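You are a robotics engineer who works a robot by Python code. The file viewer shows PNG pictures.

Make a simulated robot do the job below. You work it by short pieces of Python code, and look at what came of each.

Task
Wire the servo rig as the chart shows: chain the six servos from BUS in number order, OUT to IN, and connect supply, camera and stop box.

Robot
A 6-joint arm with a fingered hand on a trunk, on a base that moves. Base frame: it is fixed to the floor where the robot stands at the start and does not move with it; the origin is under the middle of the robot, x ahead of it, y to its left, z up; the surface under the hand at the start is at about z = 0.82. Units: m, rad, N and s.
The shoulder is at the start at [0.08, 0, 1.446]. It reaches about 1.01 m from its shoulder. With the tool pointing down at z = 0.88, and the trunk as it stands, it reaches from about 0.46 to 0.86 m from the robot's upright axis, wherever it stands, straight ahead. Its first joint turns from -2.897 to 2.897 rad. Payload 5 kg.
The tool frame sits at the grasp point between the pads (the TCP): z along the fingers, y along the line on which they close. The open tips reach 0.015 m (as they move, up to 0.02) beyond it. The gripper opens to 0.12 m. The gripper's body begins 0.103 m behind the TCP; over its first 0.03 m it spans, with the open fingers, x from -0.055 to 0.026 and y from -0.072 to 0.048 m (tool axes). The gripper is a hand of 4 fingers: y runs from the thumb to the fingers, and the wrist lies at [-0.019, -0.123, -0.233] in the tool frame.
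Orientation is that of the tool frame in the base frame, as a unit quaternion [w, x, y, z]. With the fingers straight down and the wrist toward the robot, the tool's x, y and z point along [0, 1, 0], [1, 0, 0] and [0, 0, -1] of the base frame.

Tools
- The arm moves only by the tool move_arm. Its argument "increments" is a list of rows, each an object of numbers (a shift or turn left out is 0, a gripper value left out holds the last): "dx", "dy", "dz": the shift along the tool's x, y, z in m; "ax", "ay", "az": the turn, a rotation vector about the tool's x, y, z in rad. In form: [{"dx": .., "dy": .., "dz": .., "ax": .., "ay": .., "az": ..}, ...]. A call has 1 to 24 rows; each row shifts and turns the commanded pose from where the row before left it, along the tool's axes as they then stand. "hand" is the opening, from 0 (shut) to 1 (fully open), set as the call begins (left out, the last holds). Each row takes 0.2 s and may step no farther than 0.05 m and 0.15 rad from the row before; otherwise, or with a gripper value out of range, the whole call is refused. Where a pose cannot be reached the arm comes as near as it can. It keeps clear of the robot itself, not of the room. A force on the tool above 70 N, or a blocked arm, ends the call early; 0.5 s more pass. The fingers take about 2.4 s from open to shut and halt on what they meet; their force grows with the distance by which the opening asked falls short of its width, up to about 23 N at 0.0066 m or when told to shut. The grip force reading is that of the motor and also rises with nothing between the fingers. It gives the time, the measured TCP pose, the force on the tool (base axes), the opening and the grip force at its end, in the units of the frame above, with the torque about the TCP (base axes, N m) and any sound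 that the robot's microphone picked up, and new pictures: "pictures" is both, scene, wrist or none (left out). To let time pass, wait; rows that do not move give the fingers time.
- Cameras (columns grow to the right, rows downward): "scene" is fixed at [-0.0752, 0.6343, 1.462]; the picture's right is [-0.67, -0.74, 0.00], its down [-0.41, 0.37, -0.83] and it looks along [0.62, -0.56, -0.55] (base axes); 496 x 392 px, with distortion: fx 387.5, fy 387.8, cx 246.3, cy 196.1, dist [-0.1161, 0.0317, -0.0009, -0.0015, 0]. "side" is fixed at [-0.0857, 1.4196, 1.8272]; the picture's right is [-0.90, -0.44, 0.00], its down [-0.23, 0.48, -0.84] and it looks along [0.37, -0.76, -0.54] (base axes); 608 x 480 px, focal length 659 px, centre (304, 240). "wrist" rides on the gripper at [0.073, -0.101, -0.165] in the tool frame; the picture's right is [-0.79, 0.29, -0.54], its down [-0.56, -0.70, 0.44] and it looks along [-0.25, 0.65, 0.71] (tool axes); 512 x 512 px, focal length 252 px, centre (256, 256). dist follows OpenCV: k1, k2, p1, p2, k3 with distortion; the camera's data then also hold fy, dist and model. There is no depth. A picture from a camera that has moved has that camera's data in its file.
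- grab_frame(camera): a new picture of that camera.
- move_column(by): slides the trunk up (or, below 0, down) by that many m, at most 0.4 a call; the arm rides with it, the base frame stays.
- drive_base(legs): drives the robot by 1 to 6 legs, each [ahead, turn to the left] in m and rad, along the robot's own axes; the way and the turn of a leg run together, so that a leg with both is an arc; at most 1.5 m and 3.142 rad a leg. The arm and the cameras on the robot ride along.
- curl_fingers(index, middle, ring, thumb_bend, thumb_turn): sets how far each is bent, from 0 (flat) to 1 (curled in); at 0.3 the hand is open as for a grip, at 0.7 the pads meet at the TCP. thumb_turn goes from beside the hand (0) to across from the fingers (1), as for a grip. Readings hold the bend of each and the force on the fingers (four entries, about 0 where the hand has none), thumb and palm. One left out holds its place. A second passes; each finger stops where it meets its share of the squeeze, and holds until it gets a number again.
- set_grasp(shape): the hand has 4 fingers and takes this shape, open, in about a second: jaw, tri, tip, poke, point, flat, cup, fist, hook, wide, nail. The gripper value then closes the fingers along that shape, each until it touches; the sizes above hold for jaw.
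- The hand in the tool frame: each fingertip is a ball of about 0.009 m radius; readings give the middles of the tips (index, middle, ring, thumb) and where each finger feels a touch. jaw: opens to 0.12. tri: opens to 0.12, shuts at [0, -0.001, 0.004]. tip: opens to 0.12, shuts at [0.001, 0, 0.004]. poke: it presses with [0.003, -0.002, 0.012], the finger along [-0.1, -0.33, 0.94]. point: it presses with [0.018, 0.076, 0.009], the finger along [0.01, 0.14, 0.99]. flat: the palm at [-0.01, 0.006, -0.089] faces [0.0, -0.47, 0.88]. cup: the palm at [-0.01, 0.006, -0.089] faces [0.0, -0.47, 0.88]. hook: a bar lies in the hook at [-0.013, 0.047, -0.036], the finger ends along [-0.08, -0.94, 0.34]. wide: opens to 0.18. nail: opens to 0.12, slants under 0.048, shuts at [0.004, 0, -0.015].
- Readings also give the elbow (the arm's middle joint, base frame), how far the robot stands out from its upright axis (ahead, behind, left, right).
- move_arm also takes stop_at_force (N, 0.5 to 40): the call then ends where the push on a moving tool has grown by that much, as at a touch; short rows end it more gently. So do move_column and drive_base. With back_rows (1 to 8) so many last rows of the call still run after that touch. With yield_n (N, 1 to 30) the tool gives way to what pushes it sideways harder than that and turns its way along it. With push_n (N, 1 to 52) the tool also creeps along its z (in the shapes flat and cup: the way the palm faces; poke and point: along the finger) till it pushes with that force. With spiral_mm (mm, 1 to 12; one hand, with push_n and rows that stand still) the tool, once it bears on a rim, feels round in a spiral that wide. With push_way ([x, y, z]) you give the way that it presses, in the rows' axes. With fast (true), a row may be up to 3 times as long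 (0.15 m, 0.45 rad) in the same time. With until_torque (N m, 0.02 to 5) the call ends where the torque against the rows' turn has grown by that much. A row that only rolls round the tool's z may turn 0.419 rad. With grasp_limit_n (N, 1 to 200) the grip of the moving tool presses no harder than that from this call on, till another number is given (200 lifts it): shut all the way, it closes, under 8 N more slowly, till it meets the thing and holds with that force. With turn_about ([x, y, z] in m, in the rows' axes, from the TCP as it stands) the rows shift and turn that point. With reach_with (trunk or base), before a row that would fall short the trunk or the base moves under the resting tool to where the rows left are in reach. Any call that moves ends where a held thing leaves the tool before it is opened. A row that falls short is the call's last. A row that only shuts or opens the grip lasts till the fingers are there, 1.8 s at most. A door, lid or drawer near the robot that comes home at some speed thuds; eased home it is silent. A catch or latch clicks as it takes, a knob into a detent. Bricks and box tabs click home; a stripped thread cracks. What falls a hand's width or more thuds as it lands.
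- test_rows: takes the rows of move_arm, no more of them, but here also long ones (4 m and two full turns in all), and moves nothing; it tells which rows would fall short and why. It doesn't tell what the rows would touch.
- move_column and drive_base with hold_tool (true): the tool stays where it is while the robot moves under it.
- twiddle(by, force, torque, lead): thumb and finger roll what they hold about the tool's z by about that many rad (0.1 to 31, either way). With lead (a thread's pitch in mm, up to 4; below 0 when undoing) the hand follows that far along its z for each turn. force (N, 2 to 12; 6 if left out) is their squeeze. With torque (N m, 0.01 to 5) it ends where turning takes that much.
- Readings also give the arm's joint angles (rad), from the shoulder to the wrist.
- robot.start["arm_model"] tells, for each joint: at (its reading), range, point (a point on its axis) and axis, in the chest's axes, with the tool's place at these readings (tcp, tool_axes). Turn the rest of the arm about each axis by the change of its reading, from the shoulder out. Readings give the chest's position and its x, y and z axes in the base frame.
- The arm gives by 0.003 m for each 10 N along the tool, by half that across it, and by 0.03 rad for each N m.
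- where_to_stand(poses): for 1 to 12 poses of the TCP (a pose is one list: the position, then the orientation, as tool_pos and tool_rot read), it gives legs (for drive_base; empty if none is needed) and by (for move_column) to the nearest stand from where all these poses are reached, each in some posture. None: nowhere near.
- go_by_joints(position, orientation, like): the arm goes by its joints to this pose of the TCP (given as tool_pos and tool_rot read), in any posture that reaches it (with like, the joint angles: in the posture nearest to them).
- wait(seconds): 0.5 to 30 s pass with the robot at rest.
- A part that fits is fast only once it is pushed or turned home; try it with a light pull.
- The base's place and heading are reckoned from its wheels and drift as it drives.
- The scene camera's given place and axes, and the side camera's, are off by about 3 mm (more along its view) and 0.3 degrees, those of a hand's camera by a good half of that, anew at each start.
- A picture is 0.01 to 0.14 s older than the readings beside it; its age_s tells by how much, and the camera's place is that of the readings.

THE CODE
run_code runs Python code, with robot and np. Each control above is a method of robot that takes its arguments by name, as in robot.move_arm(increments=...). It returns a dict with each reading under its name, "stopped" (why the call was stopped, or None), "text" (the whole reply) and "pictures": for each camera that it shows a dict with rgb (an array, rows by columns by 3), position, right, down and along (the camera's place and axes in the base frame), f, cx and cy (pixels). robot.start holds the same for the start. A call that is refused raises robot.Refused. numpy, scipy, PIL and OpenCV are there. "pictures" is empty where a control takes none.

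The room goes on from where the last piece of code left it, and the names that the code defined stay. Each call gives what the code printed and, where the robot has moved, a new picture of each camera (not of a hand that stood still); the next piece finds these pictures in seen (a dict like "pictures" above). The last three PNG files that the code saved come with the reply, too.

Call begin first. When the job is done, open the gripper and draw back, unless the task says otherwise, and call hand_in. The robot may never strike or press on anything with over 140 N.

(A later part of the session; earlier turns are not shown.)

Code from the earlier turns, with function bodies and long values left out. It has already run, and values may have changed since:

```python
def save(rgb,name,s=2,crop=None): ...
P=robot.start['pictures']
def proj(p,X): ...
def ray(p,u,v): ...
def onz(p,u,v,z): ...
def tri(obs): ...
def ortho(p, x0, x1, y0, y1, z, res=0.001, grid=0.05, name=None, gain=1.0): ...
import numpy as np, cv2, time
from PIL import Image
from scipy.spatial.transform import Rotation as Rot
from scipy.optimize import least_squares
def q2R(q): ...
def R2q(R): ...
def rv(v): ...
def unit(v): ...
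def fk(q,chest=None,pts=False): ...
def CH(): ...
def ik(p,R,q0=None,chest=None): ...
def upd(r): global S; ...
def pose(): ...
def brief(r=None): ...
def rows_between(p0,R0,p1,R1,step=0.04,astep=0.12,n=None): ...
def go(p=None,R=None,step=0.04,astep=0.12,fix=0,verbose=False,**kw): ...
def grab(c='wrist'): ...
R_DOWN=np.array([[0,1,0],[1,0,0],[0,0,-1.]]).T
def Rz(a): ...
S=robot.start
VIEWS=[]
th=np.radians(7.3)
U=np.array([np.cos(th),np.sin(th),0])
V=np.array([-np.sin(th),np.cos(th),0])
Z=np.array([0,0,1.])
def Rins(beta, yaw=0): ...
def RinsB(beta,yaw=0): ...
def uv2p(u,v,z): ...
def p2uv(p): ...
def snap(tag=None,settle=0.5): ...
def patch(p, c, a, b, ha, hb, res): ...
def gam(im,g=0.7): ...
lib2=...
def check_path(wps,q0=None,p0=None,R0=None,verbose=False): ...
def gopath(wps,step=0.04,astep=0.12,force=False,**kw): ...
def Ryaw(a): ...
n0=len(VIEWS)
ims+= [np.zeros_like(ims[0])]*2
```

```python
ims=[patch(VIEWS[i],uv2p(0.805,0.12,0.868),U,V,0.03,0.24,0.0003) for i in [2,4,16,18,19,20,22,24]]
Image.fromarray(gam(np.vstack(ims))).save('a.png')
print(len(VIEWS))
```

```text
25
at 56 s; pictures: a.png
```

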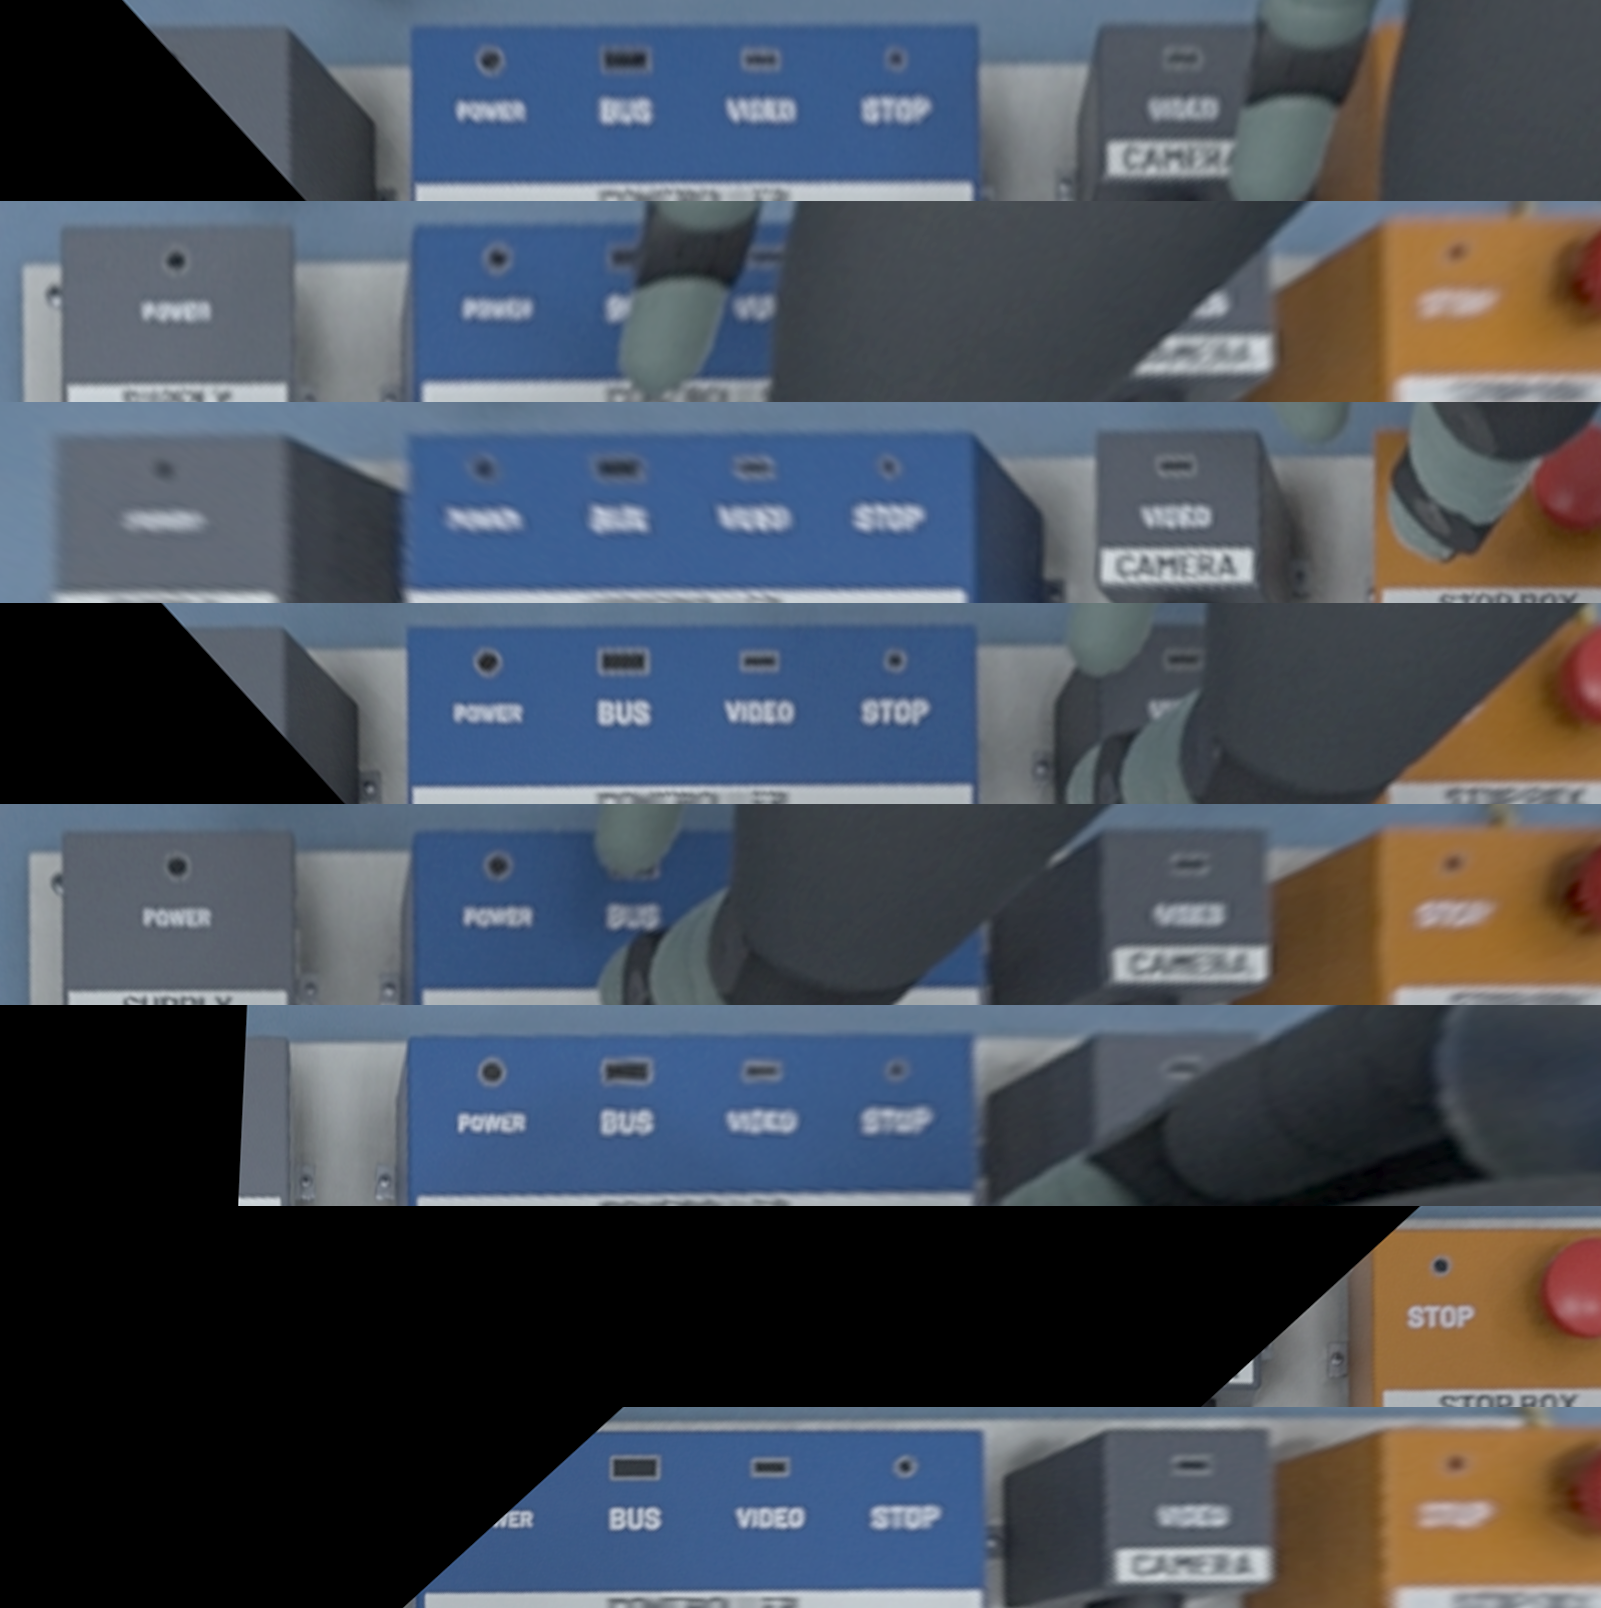

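```python
SOCK={}
for k,n in enumerate('315264'):
    SOCK[n+'IN']=uv2p(0.7036,0.310-0.076*k,0.865); SOCK[n+'OUT']=uv2p(0.7036,0.280-0.076*k,0.865)
for n,v in [('supP',0.3078),('cP',0.2127),('BUS',0.1722),('cV',0.1317),('cS',0.0912),('camV',0.0057),('boxS',-0.0723)]:
    SOCK[n]=uv2p(0.8167,v,0.868)
def gray(im): return cv2.cvtColor(im,cv2.COLOR_RGB2GRAY).astype(np.float32)
def subpeak(M):
    i,j=np.unravel_index(np.argmax(M),M.shape); s=M[i,j]
    if i in (0,M.shape[0]-1) or j in (0,M.shape[1]-1): return i,j,-1
    di=0.5*(M[i-1,j]-M[i+1,j])/(M[i-1,j]-2*s+M[i+1,j]); dj=0.5*(M[i,j-1]-M[i,j+1])/(M[i,j-1]-2*s+M[i,j+1])
    return i+di,j+dj,s
def quality(w,X):
    uv=proj(w,np.array([X,X+U*0.001,X+V*0.001]))
    if (X-w['position'])@w['along']<0.03: return 0
    c=proj(w,np.array([X+U*a+V*b for a in(-0.025,0.008) for b in (-0.013,0.013)]))
    if c.min()<2 or c.max()>509: return 0
    if HM[c[:,1].astype(int),c[:,0].astype(int)].any(): return 0
    return np.linalg.svd(uv[1:]-uv[0])[1][-1]
HM=np.zeros((512,512),np.uint8)
cv2.fillPoly(HM,[np.array([[318,186],[350,183],[512,225],[512,470],[460,450],[415,415],[378,332],[290,378],[225,352],[226,320],[240,300],[243,282],[280,220]])],1)
res=0.0002
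def match_all(SOCK,views):
    obs=[];TEMPL={}
    for n,X in SOCK.items():
        qs=[quality(w,X) for w in views]; b=int(np.argmax(qs)); w=views[b]
        g=gray(patch(w,X,U,V,0.009,0.013,res))
        # symmetric centre
        hi=cv2.GaussianBlur(g,(0,0),1.2)-cv2.GaussianBlur(g,(0,0),6); hi=np.maximum(hi,0) if n[0].isdigit() else hi
        best=None
        c0,c1=hi.shape[0]//2,hi.shape[1]//2
        M=np.zeros((37,37))
        for a in range(-18,19):
            for bb in range(-18,19):
                t=hi[c0+a-24:c0+a+25,c1+bb-44:c1+bb+45]; t=t-t.mean(); M[a+18,bb+18]=(t*t[::-1,::-1]).sum()+0.5*(t*t[::-1]).sum()+0.5*(t*t[:,::-1]).sum()
        i,j,s=subpeak(M)
        Xc=X-U*(i-18)*res-V*(j-18)*res
        T=gray(patch(w,Xc-U*0.007,U,V,0.013,0.010,res)); TEMPL[n]=T
        for k,w2 in enumerate(views):
            if qs[k]<0.55: continue
            G=gray(patch(w2,Xc-U*0.007,U,V,0.019,0.016,res))
            M=cv2.matchTemplate(cv2.GaussianBlur(G,(0,0),1),cv2.GaussianBlur(T,(0,0),1.5),cv2.TM_CCOEFF_NORMED)
            i,j,s=subpeak(M)
            if s>0.75:
                Xo=Xc-U*(i-(M.shape[0]-1)/2)*res-V*(j-(M.shape[1]-1)/2)*res
                obs.append((n,k,proj(w2,Xo),s))
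    return obs,TEMPL
obs,TEMPL=match_all(SOCK,VIEWS)
print(len(obs))
Image.fromarray(np.hstack([t for t in TEMPL.values()]).astype(np.uint8)).save('a.png')
names=list(SOCK)
def camRT(w): return np.array([w['right'],w['down'],w['along']]).T,np.array(w['position'])
def corr(w,m,d=None):
    R,t=camRT(w); R=Rot.from_matrix(R).as_matrix()
    t2=t+R@m[:3]; R2=R@rv(m[3:6])
    if d is not None: t2=t2+d[:3]; R2=rv(d[3:])@R2
    o=dict(w); o.update(position=t2,right=R2[:,0],down=R2[:,1],along=R2[:,2])
    if len(m)>6: o['cx']=w['cx']+m[6]; o['cy']=w['cy']+m[7]
    return o
def BA(obs,views,sp=0.0004,sr=0.001):
    nv=len(views)
    byv=[[o for o in obs if o[1]==k] for k in range(nv)]
    idx=[[names.index(o[0]) for o in b] for b in byv]; px=[np.array([o[2] for o in b]) for b in byv]
    def f(x):
        m=x[:6]; X=x[6:6+3*len(names)].reshape(-1,3); D=x[6+3*len(names):].reshape(-1,6)
        r=[m[:3]/0.002,m[3:]/0.005,(D[:,:3]/sp).ravel(),(D[:,3:]/sr).ravel()]
        for k in range(nv):
            if len(idx[k]): r.append(((proj(corr(views[k],m,D[k]),X[idx[k]])-px[k])/0.15).ravel())
        return np.concatenate(r)
    x0=np.r_[np.zeros(6),np.array([SOCK[n] for n in names]).ravel(),np.zeros(6*nv)]
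    r=least_squares(f,x0,loss='soft_l1',x_scale=0.001,max_nfev=15)
    x=r.x; return x[:6],x[6:6+3*len(names)].reshape(-1,3),x[6+3*len(names):].reshape(-1,6),r.fun[6+6*nv:]*0.15
m,X,D,rr=BA(obs,VIEWS)
print(m,np.sqrt((rr**2).mean()),np.median(np.abs(rr)))
for n,x in zip(names,X): print(n,p2uv(x))
print(D.std(0))
```

```text
187
[ 0.0003 -0.0008  0.0011 -0.0003  0.0003  0.0002] 0.1690296453168732 0.05635271246282514
3IN [0.7035 0.3106 0.8646]
3OUT [0.7038 0.2808 0.8644]
1IN [0.7041 0.2347 0.8641]
1OUT [0.7042 0.2046 0.8641]
5IN [0.7044 0.1584 0.8641]
5OUT [0.7044 0.1282 0.8643]
2IN [0.7046 0.0822 0.8644]
2OUT [0.7047 0.0521 0.8645]
6IN [0.7048 0.0061 0.8646]
6OUT [ 0.705  -0.024   0.8645]
4IN [ 0.7051 -0.07    0.8644]
4OUT [ 0.7052 -0.1001  0.8644]
supP [0.8167 0.3069 0.8684]
cP [0.8159 0.2111 0.8697]
BUS [0.8165 0.1712 0.8693]
cV [0.8161 0.1308 0.8698]
cS [0.8162 0.0906 0.8699]
camV [0.816  0.0054 0.8703]
boxS [ 0.8165 -0.0726  0.8703]
[0.0007 0.0007 0.0004 0.0002 0.0002 0.0002]
at 56 s; pictures: a.png
```

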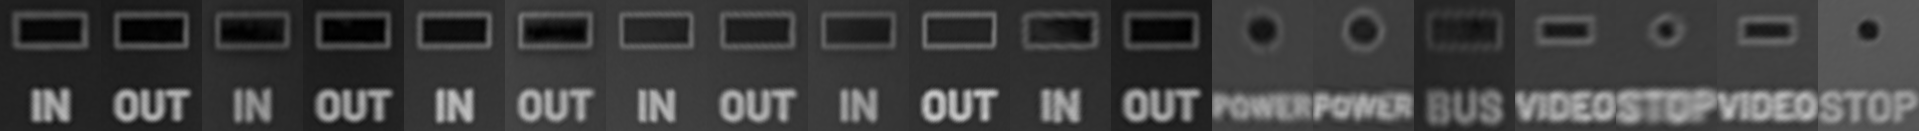

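```python
for n,x in zip(names,X): SOCK[n]=x
th+=0.0039
U=np.array([np.cos(th),np.sin(th),0]);V=np.array([-np.sin(th),np.cos(th),0])
for n in names[12:]: SOCK[n][2]=0.870
CV=[corr(w,m,d) for w,d in zip(VIEWS,D)]
obs,TEMPL=match_all(SOCK,CV)
m,X,D,rr=BA(obs,VIEWS,sp=0.0007,sr=0.0005)
print(len(obs),m,np.sqrt((rr**2).mean()),np.median(np.abs(rr)))
for n,x in zip(names,X): print(n,p2uv(x),sum(o[0]==n for o in obs))
for k,w in enumerate(VIEWS):
    p,R=w['tool']; print(k,(D[k]*1000).round(1),((w['position']-p-R@np.array([0.0725,-0.1005,-0.1645]))*1000).round(1),sum(o[1]==k for o in obs))
```

```text
185 [ 0.0004 -0.0008  0.0012 -0.0002  0.0004  0.0003] 0.10449036332447928 0.04850298076635795
3IN [0.705  0.3079 0.8646] 5
3OUT [0.7051 0.278  0.8645] 6
1IN [0.7052 0.2318 0.8643] 10
1OUT [0.7052 0.2018 0.8643] 11
5IN [0.7052 0.1556 0.8643] 12
5OUT [0.7052 0.1255 0.8644] 12
2IN [0.7051 0.0794 0.8645] 13
2OUT [0.7051 0.0494 0.8646] 15
6IN [0.7051 0.0033 0.8646] 13
6OUT [ 0.7051 -0.0267  0.8646] 12
4IN [ 0.7051 -0.0727  0.8645] 12
4OUT [ 0.7051 -0.1028  0.8644] 12
supP [0.8173 0.3033 0.8696] 4
cP [0.8167 0.2077 0.8702] 9
BUS [0.8168 0.1678 0.8702] 7
cV [0.8166 0.1276 0.8703] 7
cS [0.8165 0.0875 0.8703] 7
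camV [0.8163 0.0023 0.8705] 10
boxS [ 0.8163 -0.0757  0.8705] 8
0 [ 0.1 -0.9 -0.4 -0.2  0.  -0.1] [-0.4  0.3 -0.2] 5
1 [ 0.3 -0.6  0.1 -0.1 -0.1 -0.1] [ 0.8  0.1 -1.5] 9
2 [-0.3 -0.2 -0.1 -0.1  0.1  0.1] [-0.1 -0.9 -1.5] 11
3 [ 0.1  0.6 -0.1  0.2 -0.  -0.1] [ 0.4  0.1 -0.2] 14
4 [-0.9 -0.1 -0.6  0.1  0.2 -0.3] [1.1 0.2 0.2] 11
5 [-1.1  1.3 -0.1  0.1  0.1  0.2] [ 0.6 -1.4 -2. ] 3
6 [-0.3  0.6 -0.   0.1  0.1  0.1] [ 1.4 -0.3 -0.6] 6
7 [ 0.4  0.  -0.3 -0.  -0.   0. ] [ 0.2 -1.6 -1.2] 6
8 [-0.3 -0.1  0.6  0.  -0.   0. ] [ 1.9 -0.3 -1.5] 5
9 [-1.2 -0.7 -0.7 -0.1  0.2  0. ] [ 3.2 -0.8 -0.5] 5
10 [-1.3  0.9  0.2  0.2  0.1  0.2] [ 0.7 -1.7 -0.8] 4
11 [ 0.2  0.2  0.3  0.1 -0.  -0. ] [-0.2 -2.5 -1.6] 2
12 [-0.1 -0.2  0.  -0.   0.  -0. ] [ 0.8 -0.9 -2. ] 6
13 [-0.4  0.5 -0.1  0.1  0.1  0. ] [ 1.7 -0.2 -1. ] 7
14 [ 0.8 -0.1  0.1 -0.  -0.2 -0. ] [ 1.2 -2.1 -1.8] 7
15 [ 0.5  0.7 -0.9 -0.  -0.   0.1] [ 0.1 -2.  -1. ] 11
16 [ 1.2 -1.3 -0.1 -0.2 -0.2  0.1] [-0.7  1.5 -0.2] 12
17 [ 0.5  0.4 -0.2  0.1 -0.1  0. ] [ 0.4 -1.8 -1. ] 5
18 [-0.6 -1.1 -0.8 -0.2  0.2 -0.4] [ 1.9 -0.3 -0.7] 11
19 [-0.6 -0.1  0.5 -0.1  0.1  0.2] [ 1.4 -0.5 -1.9] 9
20 [ 1.1 -0.7  0.4 -0.2 -0.2  0. ] [-0.4  1.7 -2. ] 7
21 [-0.5  0.2 -0.6  0.1  0.1 -0.1] [1.2 0.6 0.1] 6
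22 [ 0.6  0.3 -0.   0.1 -0.1 -0.1] [ 0.6  0.2 -2.8] 5
23 [ 0.2 -0.6  0.4 -0.2 -0.   0.1] [ 0.2  1.5 -1.8] 9
24 [-0.   1.7 -0.1  0.3 -0.  -0.1] [ 2.5 -1.6 -0.1] 9
at 56 s; pictures: none, as the robot has not moved
```

```python
for n,x in zip(names,X): SOCK[n]=x
for n in names[12:]:
    u_,v_,z_=p2uv(SOCK[n]); SOCK[n]=uv2p(0.8166,v_,0.8703)
SOCK['supP']=uv2p(0.8166,0.3029,0.8703)
for n in names[:12]: SOCK[n][2]=0.8644
MOUNT=m.copy()
gopath([(uv2p(0.62,0.14,0.97),Ryaw(np.radians(-45))),(uv2p(0.60,0.2,0.97),Ryaw(np.radians(30))),((0.55,0.40,0.93),Rins(np.radians(20)))])
a=snap('plug')
gopath([((0.56,0.42,0.88),Rins(np.radians(45)))]); b=snap('plug')
gopath([((0.575,0.445,0.862),Rins(np.radians(52)))]); c=snap('plug'); brief()
save(gam(a['rgb']),'a.png',2);save(gam(b['rgb']),'b.png',2);save(gam(c['rgb']),'c.png',2)
```

```text
gopath err 0.0057 0.007 time: 64.0
tool_pos: [0.5571, 0.4228, 0.8841]
tool_rot: [0.38, -0.062, 0.922, 0.028]
contact_force: [0.1, 0.3, 0.5]
moment: [0.01, 0.0, -0.01]
gripper_width: 0.0186
gripper_force: 0.0
shape: tip
bend: [0.63, 0.93, 0.95, 0.64, 1.0]
finger forces: [0.0, 0.1, 0.1, 0.1, 0.1, 0.0]
fingertips: [[0.002, 0.
t 65.8 pos [0.5758, 0.4439, 0.8597] F [0.0, 0.0, 0.1] M [-0.01, -0.02, 0.0] w 0.0186 gf 0.1 ff [0.1, 0.0, 0.0, 0.0, 0.0, 0.0] q [-0.717, 0.187, 0.0, 1.398, 0.297, -0.557, -1.477] stop None
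at 66 s; pictures: scene, wrist, side, a.png, b.png, c.png
```

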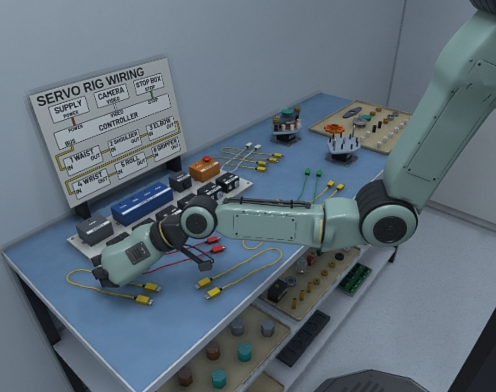

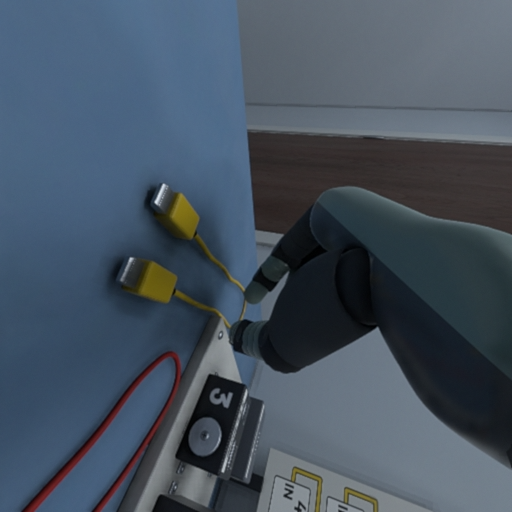

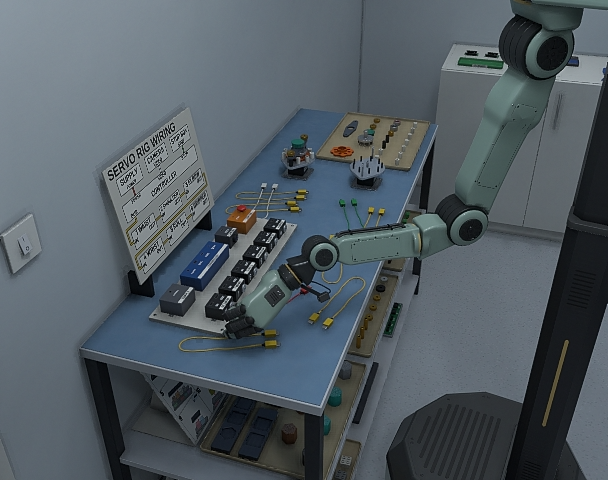

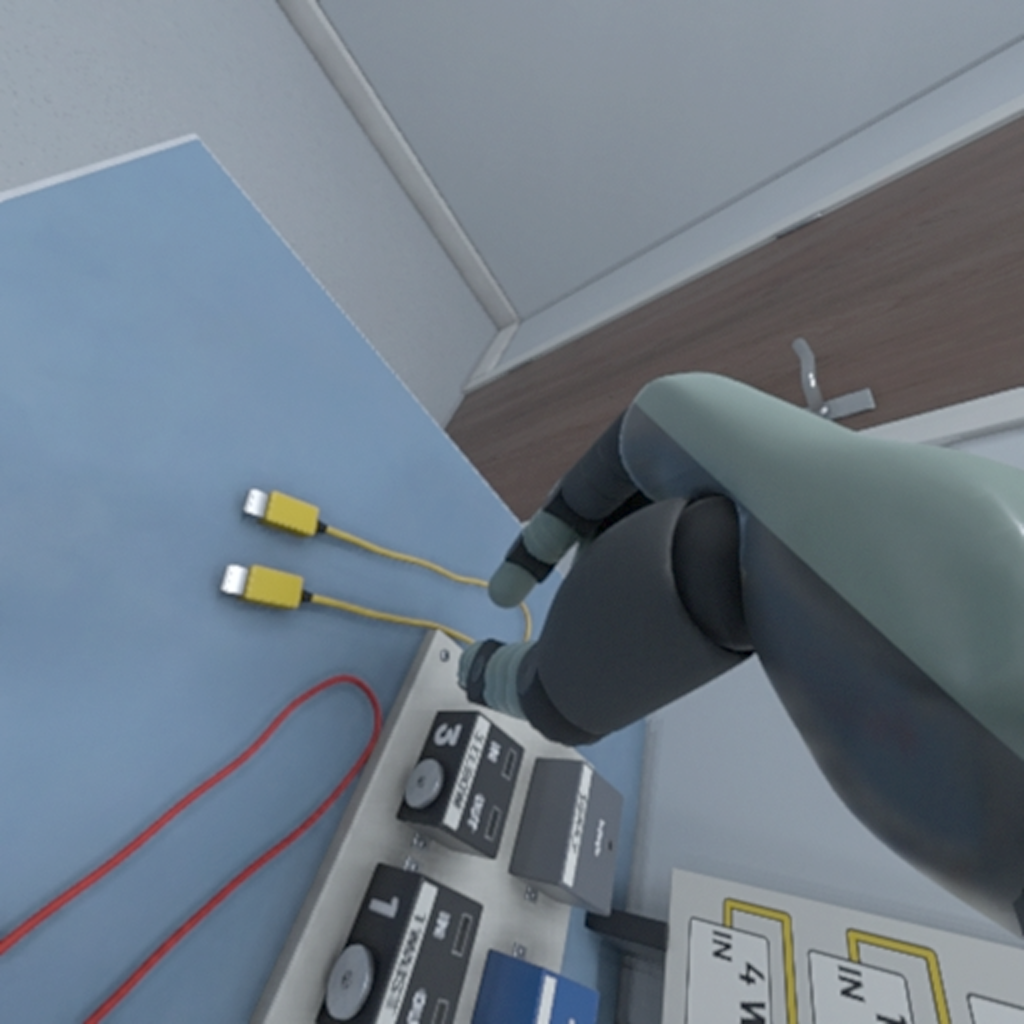

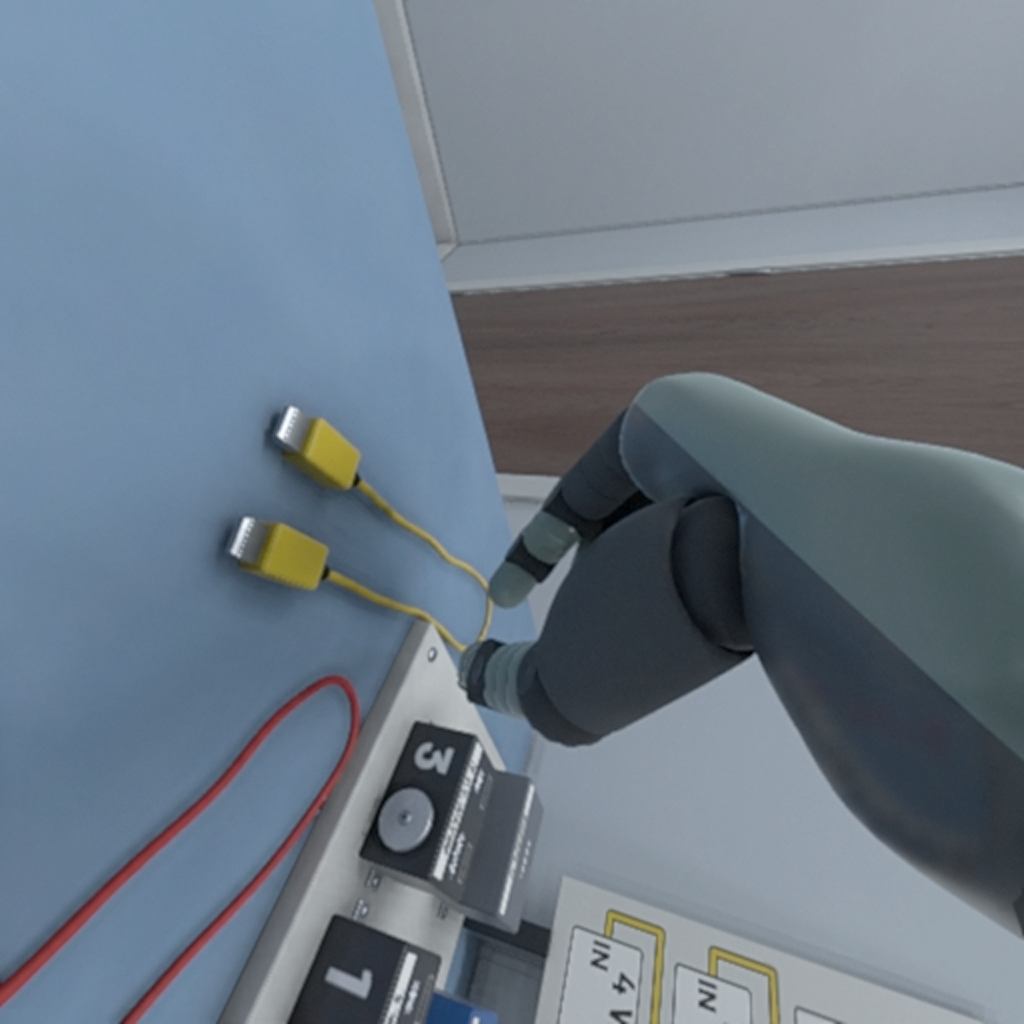

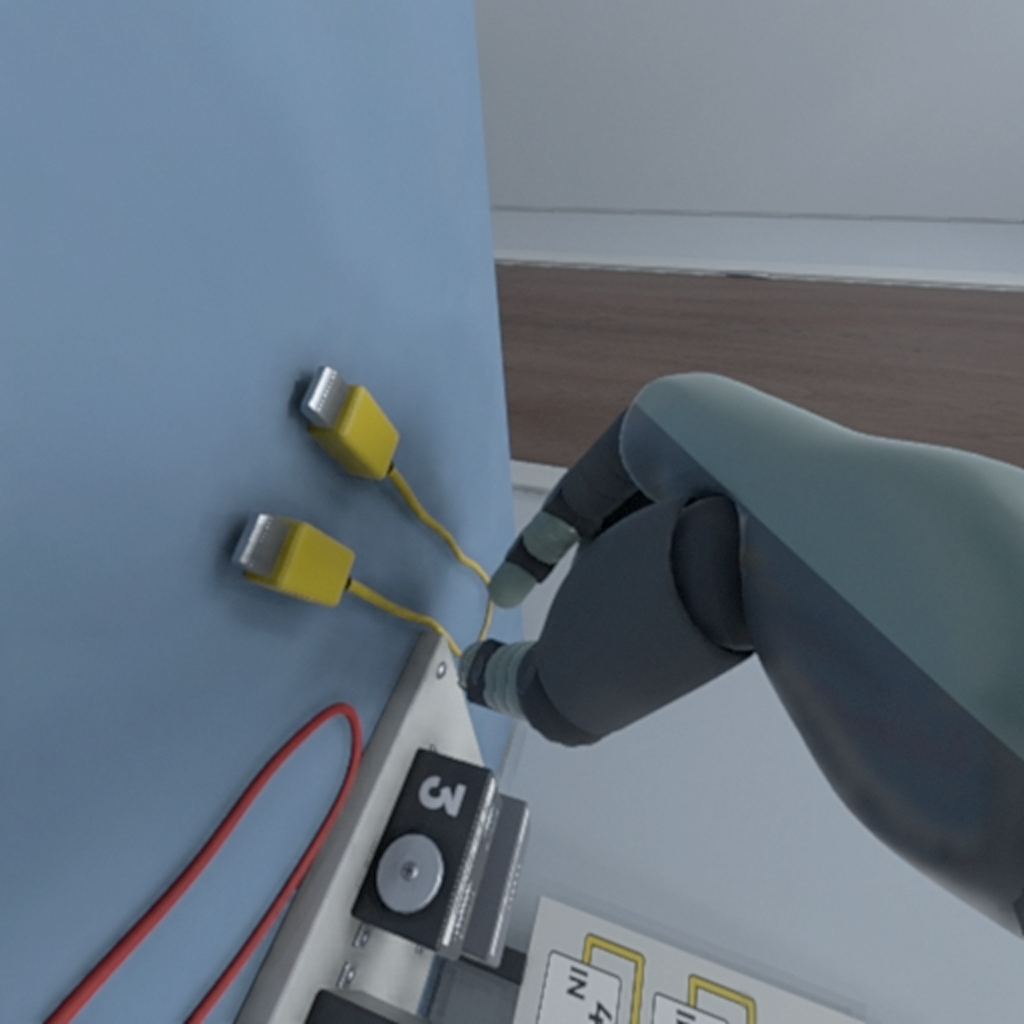

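```python
def C(w): return corr(w,MOUNT)
ims=[]
for w,cr in [(a,(100,235,180,315)),(b,(105,195,205,305)),(c,(105,175,215,315))]:
    im=gam(w['rgb'])[cr[1]:cr[3],cr[0]:cr[2]]
    im=cv2.resize(im,None,fx=6,fy=6,interpolation=cv2.INTER_CUBIC)
    ims.append(np.pad(im,((0,840-im.shape[0]),(0,0),(0,0))))
Image.fromarray(np.hstack(ims)).save('a.png')
ims=[gam(patch(C(w),np.array([0.495,0.405,0.834]),np.array([1,0,0.]),np.array([0,1,0.]),0.04,0.045,0.00017)) for w in (a,b,c)]
Image.fromarray(np.hstack(ims)).save('b.png')
```

```text
at 66 s; pictures: a.png, b.png
```

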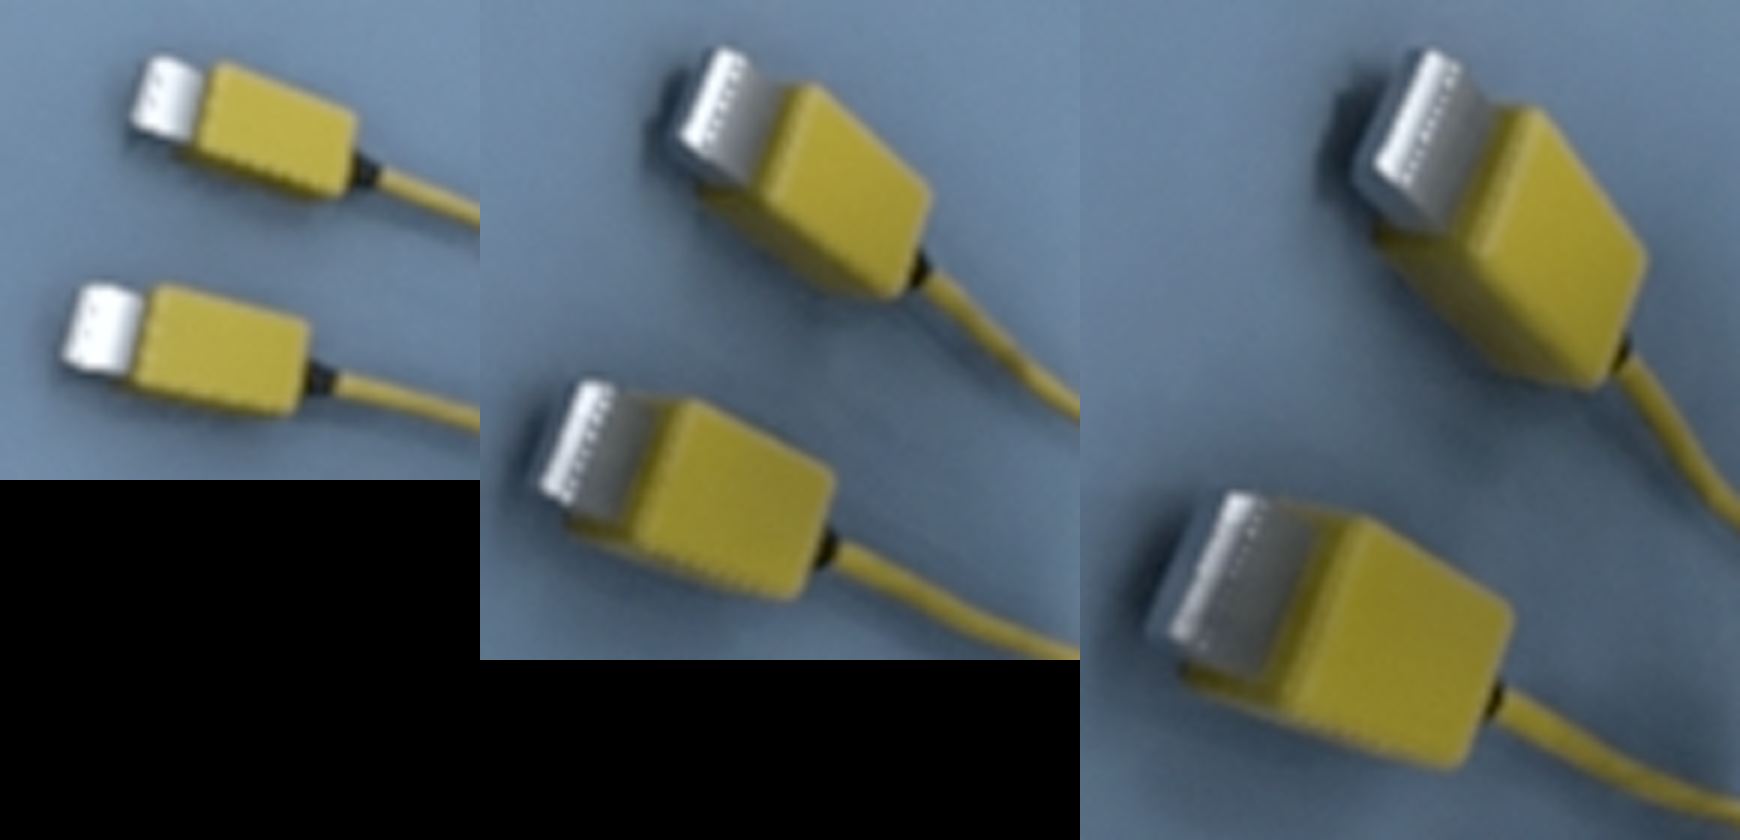

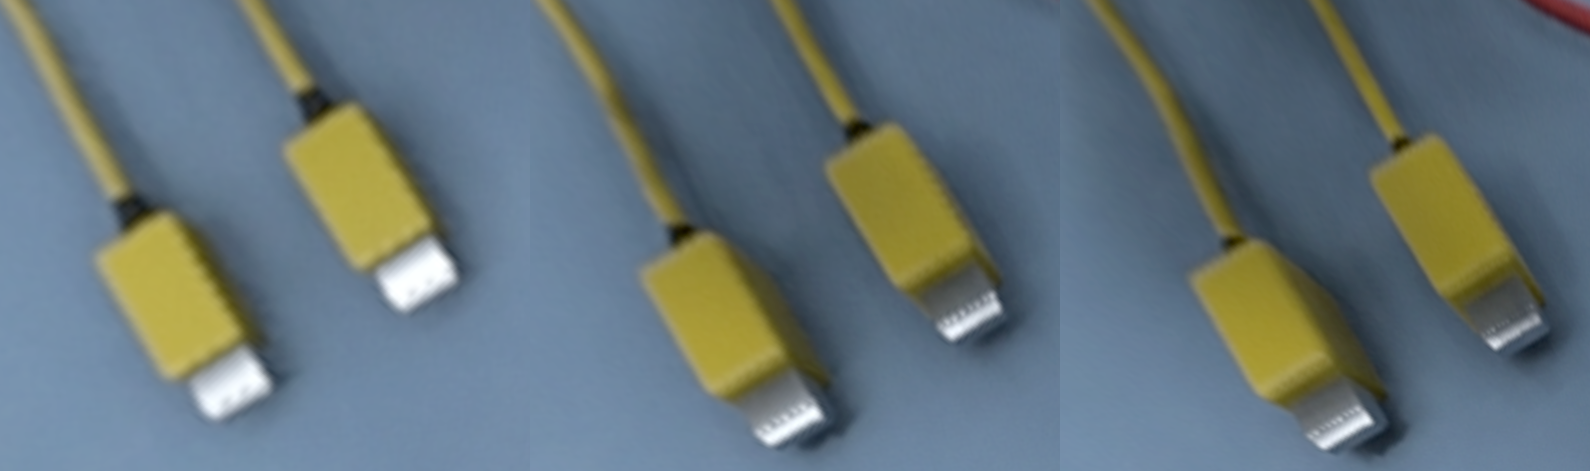

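```python
sc=P['scene']
pc=sc['position']+0.27*sc['along']+0.02*sc['down']
# tool x toward camera, z = picture down
for nm,(xx,zz) in {'xcam':(-sc['along'],sc['down'])}.items():
    Rv=np.array([xx,np.cross(zz,xx),zz]).T; Rv=Rot.from_matrix(Rv).as_matrix()
    for q0 in ([-1.2,0.6,0,2.0,0,-1.5,0],[-1.2,0.6,0,2.0,0.5,-1.5,-2]):
        print(nm,pc,ik(pc,Rv,q0))
pc2=np.array([0.16,0.47,1.22])
for yaw in range(0,360,30):
    print(yaw,ik(pc2,Rz(np.radians(yaw))@R_DOWN,[-1.2,0.6,0,2.0,0,-1.5,0]))
print(proj(sc,pc2),np.linalg.norm(pc2-sc['position']))
```

```text
xcam [0.0828 0.4904 1.2957] (array([-1.4624,  0.4324,  0.    ,  2.5516,  0.0236, -2.0071,  0.8525]), 0.05319242650442292)
xcam [0.0828 0.4904 1.2957] (array([-1.4624,  0.4324,  0.    ,  2.5516,  0.0236, -2.0071,  0.8525]), 0.05319242650988959)
0 (array([-1.706 ,  0.4318,  0.    ,  2.1452, -1.0761, -2.0071,  0.8341]), 0.12709476998021682)
30 (array([-1.653 ,  0.4057,  0.    ,  2.3029, -0.7967, -2.0071,  0.4846]), 0.08443827156861168)
60 (array([-1.4866,  0.3841,  0.    ,  2.412 , -0.3236, -2.0071,  0.1734]), 0.06717661712913692)
90 (array([-1.2659,  0.4062,  0.    ,  2.3884,  0.2448, -2.0071, -0.106 ]), 0.06322897601260351)
120 (array([-1.1257,  0.4657,  0.    ,  2.2408,  0.7056, -2.0071, -0.4079]), 0.07124959115596792)
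150 (array([-1.09  ,  0.5211,  0.    ,  2.0507,  0.9979, -2.0071, -0.7472]), 0.10310044986959882)
180 (array([-1.1229,  0.5589,  0.    ,  1.8856,  1.1476, -2.0071, -1.0963]), 0.16257171704202367)
210 (array([-1.1949,  0.5768,  0.    ,  1.7624,  1.1583, -2.0071, -1.4836]), 0.24079235286941464)
240 (array([-1.3893,  1.4545,  0.    ,  0.0349,  0.2417, -2.0071, -2.6658]), 0.19198200770835266)
270 (array([-1.4524,  1.4413,  0.    ,  0.0349, -0.0874, -2.0071,  3.002 ]), 0.20621363157291442)
300 (array([-1.6088,  0.4315,  0.    ,  1.898 , -1.0887, -2.0071,  1.7171]), 0.27562979389749764)
330 (array([-1.6794,  0.4451,  0.    ,  2.0076, -1.1872, -2.0071,  1.2077]), 0.194954636273869)
[207.8241 241.7215] 0.3753365556404012
at 66 s; pictures: none, as the robot has not moved
```

```python
for sgn in (-1,1):
  for dist in (0.25,):
    pc=sc['position']+dist*sc['along']
    for ang in range(0,360,30):
        xx=sgn*unit(sc['along']); zz=rv(xx*np.radians(ang))@unit(sc['down'])
        Rv=Rot.from_matrix(np.array([xx,np.cross(zz,xx),zz]).T).as_matrix()
        best=min([ik(pc,Rv,q0) for q0 in ([-1.2,0.3,0,2.0,0,-1.5,0],[-1.2,0.3,0,2.0,1,-1.0,-1.5],[-1.2,0.3,0,2.0,-1,-1.0,1.5])],key=lambda t:t[1])
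        print(sgn,dist,ang,best[0].round(2),round(best[1],3),fk(best[0],pts=True)[2][[3,5]].round(2).ravel())
```

```text
-1 0.25 0 [-1.47  0.48  0.    2.54  0.02 -2.01  0.86] 0.067 [0.1  0.22 1.1  0.11 0.3  1.44]
-1 0.25 30 [-1.19  0.58  0.    2.2   0.81 -2.01  1.06] 0.109 [0.18 0.24 1.13 0.23 0.38 1.43]
-1 0.25 60 [-1.16  0.67  0.    1.83  1.25 -2.01  1.18] 0.134 [0.19 0.26 1.15 0.28 0.48 1.4 ]
-1 0.25 90 [-1.22  0.69  0.    1.6   1.63 -2.01  1.39] 0.158 [0.18 0.27 1.16 0.28 0.54 1.35]
-1 0.25 120 [-1.3   0.64  0.    1.48  2.11 -2.01  1.72] 0.168 [0.15 0.26 1.14 0.24 0.56 1.29]
-1 0.25 150 [-1.42  0.57  0.    1.35  2.61 -2.01  2.01] 0.145 [0.12 0.25 1.12 0.17 0.58 1.21]
-1 0.25 180 [-1.58  0.52  0.    1.23 -0.09  2.01 -0.97] 0.089 [0.08 0.24 1.11 0.08 0.58 1.14]
-1 0.25 210 [-1.75  0.51  0.    1.14  0.27  2.01 -0.9 ] 0.01 [ 0.04  0.23  1.11 -0.02  0.56  1.1 ]
-1 0.25 240 [-1.93  0.3   0.    1.56 -2.52 -1.62  2.09] 0.0 [ 0.02  0.15  1.07 -0.1   0.46  1.13]
-1 0.25 270 [-2.07  0.16  0.    2.01 -2.05 -1.33  1.71] 0.0 [ 0.03  0.09  1.05 -0.12  0.36  1.21]
-1 0.25 300 [-2.09  0.19  0.    2.4  -1.42 -1.35  1.14] 0.0 [ 0.02  0.1   1.05 -0.08  0.28  1.32]
-1 0.25 330 [-1.88  0.46  0.    2.57 -0.82 -1.83  0.71] 0.013 [ 0.01  0.21  1.1  -0.01  0.28  1.43]
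1 0.25 0 [-1.19  0.73  0.    1.95  1.64 -2.01 -1.48] 0.144 [0.19 0.28 1.17 0.26 0.45 1.46]
1 0.25 30 [-1.24  0.58  0.    2.25  1.09 -2.01 -1.81] 0.14 [0.16 0.24 1.13 0.21 0.38 1.44]
1 0.25 60 [-1.64  0.43  0.    2.53  0.06 -2.01 -2.16] 0.097 [0.07 0.2  1.09 0.06 0.31 1.42]
1 0.25 90 [-1.97  0.49  0.    2.52 -0.69 -1.99 -2.35] 0.0 [-0.01  0.21  1.1  -0.04  0.29  1.44]
1 0.25 120 [-2.13  0.28  0.    2.28 -1.23 -1.47 -2.  ] 0.0 [ 0.    0.13  1.06 -0.11  0.31  1.33]
1 0.25 150 [-2.08  0.27  0.    1.89  1.34  1.32  1.66] 0.0 [ 0.01  0.13  1.06 -0.14  0.39  1.22]
1 0.25 180 [-1.94  0.41  0.    1.43 -2.31 -1.51 -1.04] 0.0 [ 0.01  0.19  1.09 -0.11  0.5   1.14]
1 0.25 210 [-1.76  0.66  0.    0.93 -2.67 -1.93 -0.8 ] 0.0 [ 0.03  0.28  1.15 -0.03  0.61  1.12]
1 0.25 240 [-1.62  0.7   0.    0.99 -2.86 -2.01 -0.81] 0.08 [0.06 0.29 1.16 0.05 0.63 1.16]
1 0.25 270 [-1.42  0.72  0.    1.19  2.85 -2.01 -0.98] 0.117 [0.12 0.29 1.16 0.17 0.62 1.24]
1 0.25 300 [-1.29  0.76  0.    1.43  2.42 -2.01 -1.14] 0.141 [0.16 0.3  1.18 0.25 0.59 1.34]
1 0.25 330 [-1.22  0.78  0.    1.69  2.03 -2.01 -1.29] 0.144 [0.19 0.3  1.18 0.27 0.52 1.43]
at 66 s; pictures: none, as the robot has not moved
```

```python
best=[]
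for pc in [np.array([0.18,0.56,1.20]),np.array([0.22,0.50,1.18]),np.array([0.2,0.55,1.15])]:
  dv=unit(pc-sc['position'])
  for ang in range(-90,91,15):
    xx=-dv; z0=unit(-Z-xx*(xx@-Z)); zz=rv(xx*np.radians(ang))@z0
    Rv=np.array([xx,np.cross(zz,xx),zz]).T
    q,e=ik(pc,Rv,[-1.2,0.3,0,2.0,0,-1.5,0])
    if e<0.002: print(pc,proj(sc,pc).round(),np.linalg.norm(pc-sc['position']).round(2),ang,q.round(2),fk(q,pts=True)[2][[3,5]].round(2).ravel()); best.append((pc,Rv,q))
```

```text
[0.18 0.56 1.2 ] [117. 291.] 0.37 -90 [-1.67 -0.04  0.    1.91 -1.91 -0.82  2.47] [0.08 0.02 1.04 0.05 0.36 1.1 ]
[0.18 0.56 1.2 ] [117. 291.] 0.37 -75 [-1.56 -0.11  0.    2.11 -1.37 -0.54  1.99] [ 0.08 -0.    1.04  0.08  0.32  1.14]
[0.18 0.56 1.2 ] [117. 291.] 0.37 -60 [-1.42 -0.09  0.    2.25 -0.42 -0.54  1.13] [0.08 0.   1.04 0.13 0.3  1.19]
[0.18 0.56 1.2 ] [117. 291.] 0.37 -45 [-1.26 -0.    0.    2.32  0.17 -0.86  0.66] [0.09 0.04 1.04 0.18 0.3  1.24]
[0.18 0.56 1.2 ] [117. 291.] 0.37 -30 [-1.14  0.15  0.    2.3   0.45 -1.22  0.53] [0.12 0.09 1.05 0.23 0.31 1.29]
[0.18 0.56 1.2 ] [117. 291.] 0.37 -15 [-1.06  0.32  0.    2.19  0.64 -1.53  0.49] [0.16 0.14 1.07 0.27 0.35 1.32]
[0.18 0.56 1.2 ] [117. 291.] 0.37 0 [-1.03  0.48  0.    2.02  0.79 -1.77  0.48] [0.19 0.19 1.1  0.32 0.39 1.35]
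[0.18 0.56 1.2 ] [117. 291.] 0.37 15 [-1.03  0.63  0.    1.79  0.89 -1.95  0.45] [0.22 0.23 1.14 0.35 0.45 1.37]
[0.22 0.5  1.18] [154. 255.] 0.43 -90 [-1.62 -0.16  0.    1.95 -2.   -0.91  2.48] [ 0.08 -0.02  1.04  0.06  0.32  1.07]
[0.22 0.5  1.18] [154. 255.] 0.43 -75 [-1.53 -0.23  0.    2.16 -1.56 -0.61  2.11] [ 0.08 -0.06  1.04  0.09  0.28  1.12]
[0.22 0.5  1.18] [154. 255.] 0.43 -60 [-1.37 -0.24  0.    2.33 -0.66 -0.51  1.29] [ 0.07 -0.06  1.04  0.13  0.25  1.17]
[0.22 0.5  1.18] [154. 255.] 0.43 -45 [-1.19 -0.15  0.    2.42  0.06 -0.8   0.68] [ 0.07 -0.02  1.04  0.18  0.24  1.23]
[0.22 0.5  1.18] [154. 255.] 0.43 -30 [-1.05  0.01  0.    2.43  0.38 -1.21  0.51] [0.1  0.04 1.04 0.22 0.25 1.27]
[0.22 0.5  1.18] [154. 255.] 0.43 -15 [-0.96  0.19  0.    2.35  0.57 -1.56  0.48] [0.15 0.1  1.05 0.27 0.28 1.31]
[0.22 0.5  1.18] [154. 255.] 0.43 0 [-0.92  0.37  0.    2.2   0.73 -1.82  0.49] [0.19 0.15 1.08 0.32 0.32 1.34]
[0.22 0.5  1.18] [154. 255.] 0.43 15 [-0.92  0.51  0.    1.99  0.85 -2.01  0.49] [0.22 0.19 1.11 0.36 0.37 1.36]
[0.2  0.55 1.15] [126. 309.] 0.42 -90 [-1.63 -0.08  0.    1.8  -1.99 -0.86  2.66] [0.08 0.01 1.04 0.06 0.35 1.05]
[0.2  0.55 1.15] [126. 309.] 0.42 -75 [-1.52 -0.15  0.    2.01 -1.59 -0.51  2.31] [ 0.08 -0.02  1.04  0.1   0.31  1.1 ]
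[0.2  0.55 1.15] [126. 309.] 0.42 -60 [-1.36 -0.16  0.    2.16 -0.48 -0.38  1.27] [ 0.07 -0.03  1.04  0.14  0.29  1.14]
[0.2  0.55 1.15] [126. 309.] 0.42 -45 [-1.19 -0.09  0.    2.23  0.29 -0.69  0.59] [0.08 0.   1.04 0.19 0.29 1.19]
[0.2  0.55 1.15] [126. 309.] 0.42 -30 [-1.07  0.05  0.    2.22  0.56 -1.08  0.43] [0.11 0.05 1.04 0.25 0.3  1.23]
[0.2  0.55 1.15] [126. 309.] 0.42 -15 [-0.99  0.22  0.    2.12  0.72 -1.41  0.39] [0.15 0.11 1.06 0.3  0.33 1.27]
[0.2  0.55 1.15] [126. 309.] 0.42 0 [-0.97  0.39  0.    1.96  0.84 -1.67  0.38] [0.19 0.16 1.08 0.34 0.38 1.29]
[0.2  0.55 1.15] [126. 309.] 0.42 15 [-0.97  0.54  0.    1.74  0.92 -1.87  0.35] [0.22 0.2  1.12 0.38 0.43 1.31]
at 66 s; pictures: none, as the robot has not moved
```

```python
pc,Rv,q=best[5]
gopath([((0.56,0.43,1.0),Rins(np.radians(30))),((0.45,0.5,1.10),Rz(np.radians(75))@R_DOWN),(pc,Rv)])
ims=[]
def handview():
    upd(robot.wait(seconds=0.5)); s=grab('scene'); p,R=pose()
    im=gam(patch(s,p-R[:,2]*0.035,-R[:,2],-R[:,1],0.06,0.06,0.00025),0.6)
    for t in S['fingertips']:
        cv2.circle(im,(int((0.06+t[1])/0.00025),int((0.095+t[2])/0.00025)),2,(255,0,0),-1)
    w=grab('wrist'); iw=cv2.resize(gam(w['rgb'][240:380,190:330]),(481,481),interpolation=cv2.INTER_CUBIC)
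    print(S['shape'],S['gripper_width'],S['fingertips'],S['bend'])
    return np.vstack([im,iw])
upd(robot.move_arm(increments=[{}]*3,hand=0.125)); ims.append(handview())
upd(robot.set_grasp(shape='nail')); upd(robot.move_arm(increments=[{}]*12,hand=0.125)); ims.append(handview())
upd(robot.set_grasp(shape='tri')); upd(robot.move_arm(increments=[{}]*12,hand=0.125)); ims.append(handview())
Image.fromarray(np.hstack(ims)).save('a.png')
```

```text
tip 0.0118 [[0.0019, 0.0159, 0.005], [-0.0114, -0.004, -0.056], [-0.0332, -0.0085, -0.0651], [-0.0003, -0.0172, 0.0038]] [0.64, 0.93, 0.95, 0.66, 1.0]
nail 0.0145 [[0.0044, 0.0171, -0.0151], [-0.0114, -0.004, -0.056], [-0.0332, -0.0085, -0.0651], [0.0025, -0.017, -0.0163]] [0.73, 0.93, 0.95, 0.48, 1.0]
tri 0.014 [[0.0109, 0.0155, 0.0057], [-0.011, 0.0161, 0.0045], [-0.0332, -0.0085, -0.0651], [0.0, -0.0172, 0.0038]] [0.65, 0.65, 0.95, 0.66, 1.0]
at 83 s; pictures: scene, wrist, side, a.png
```

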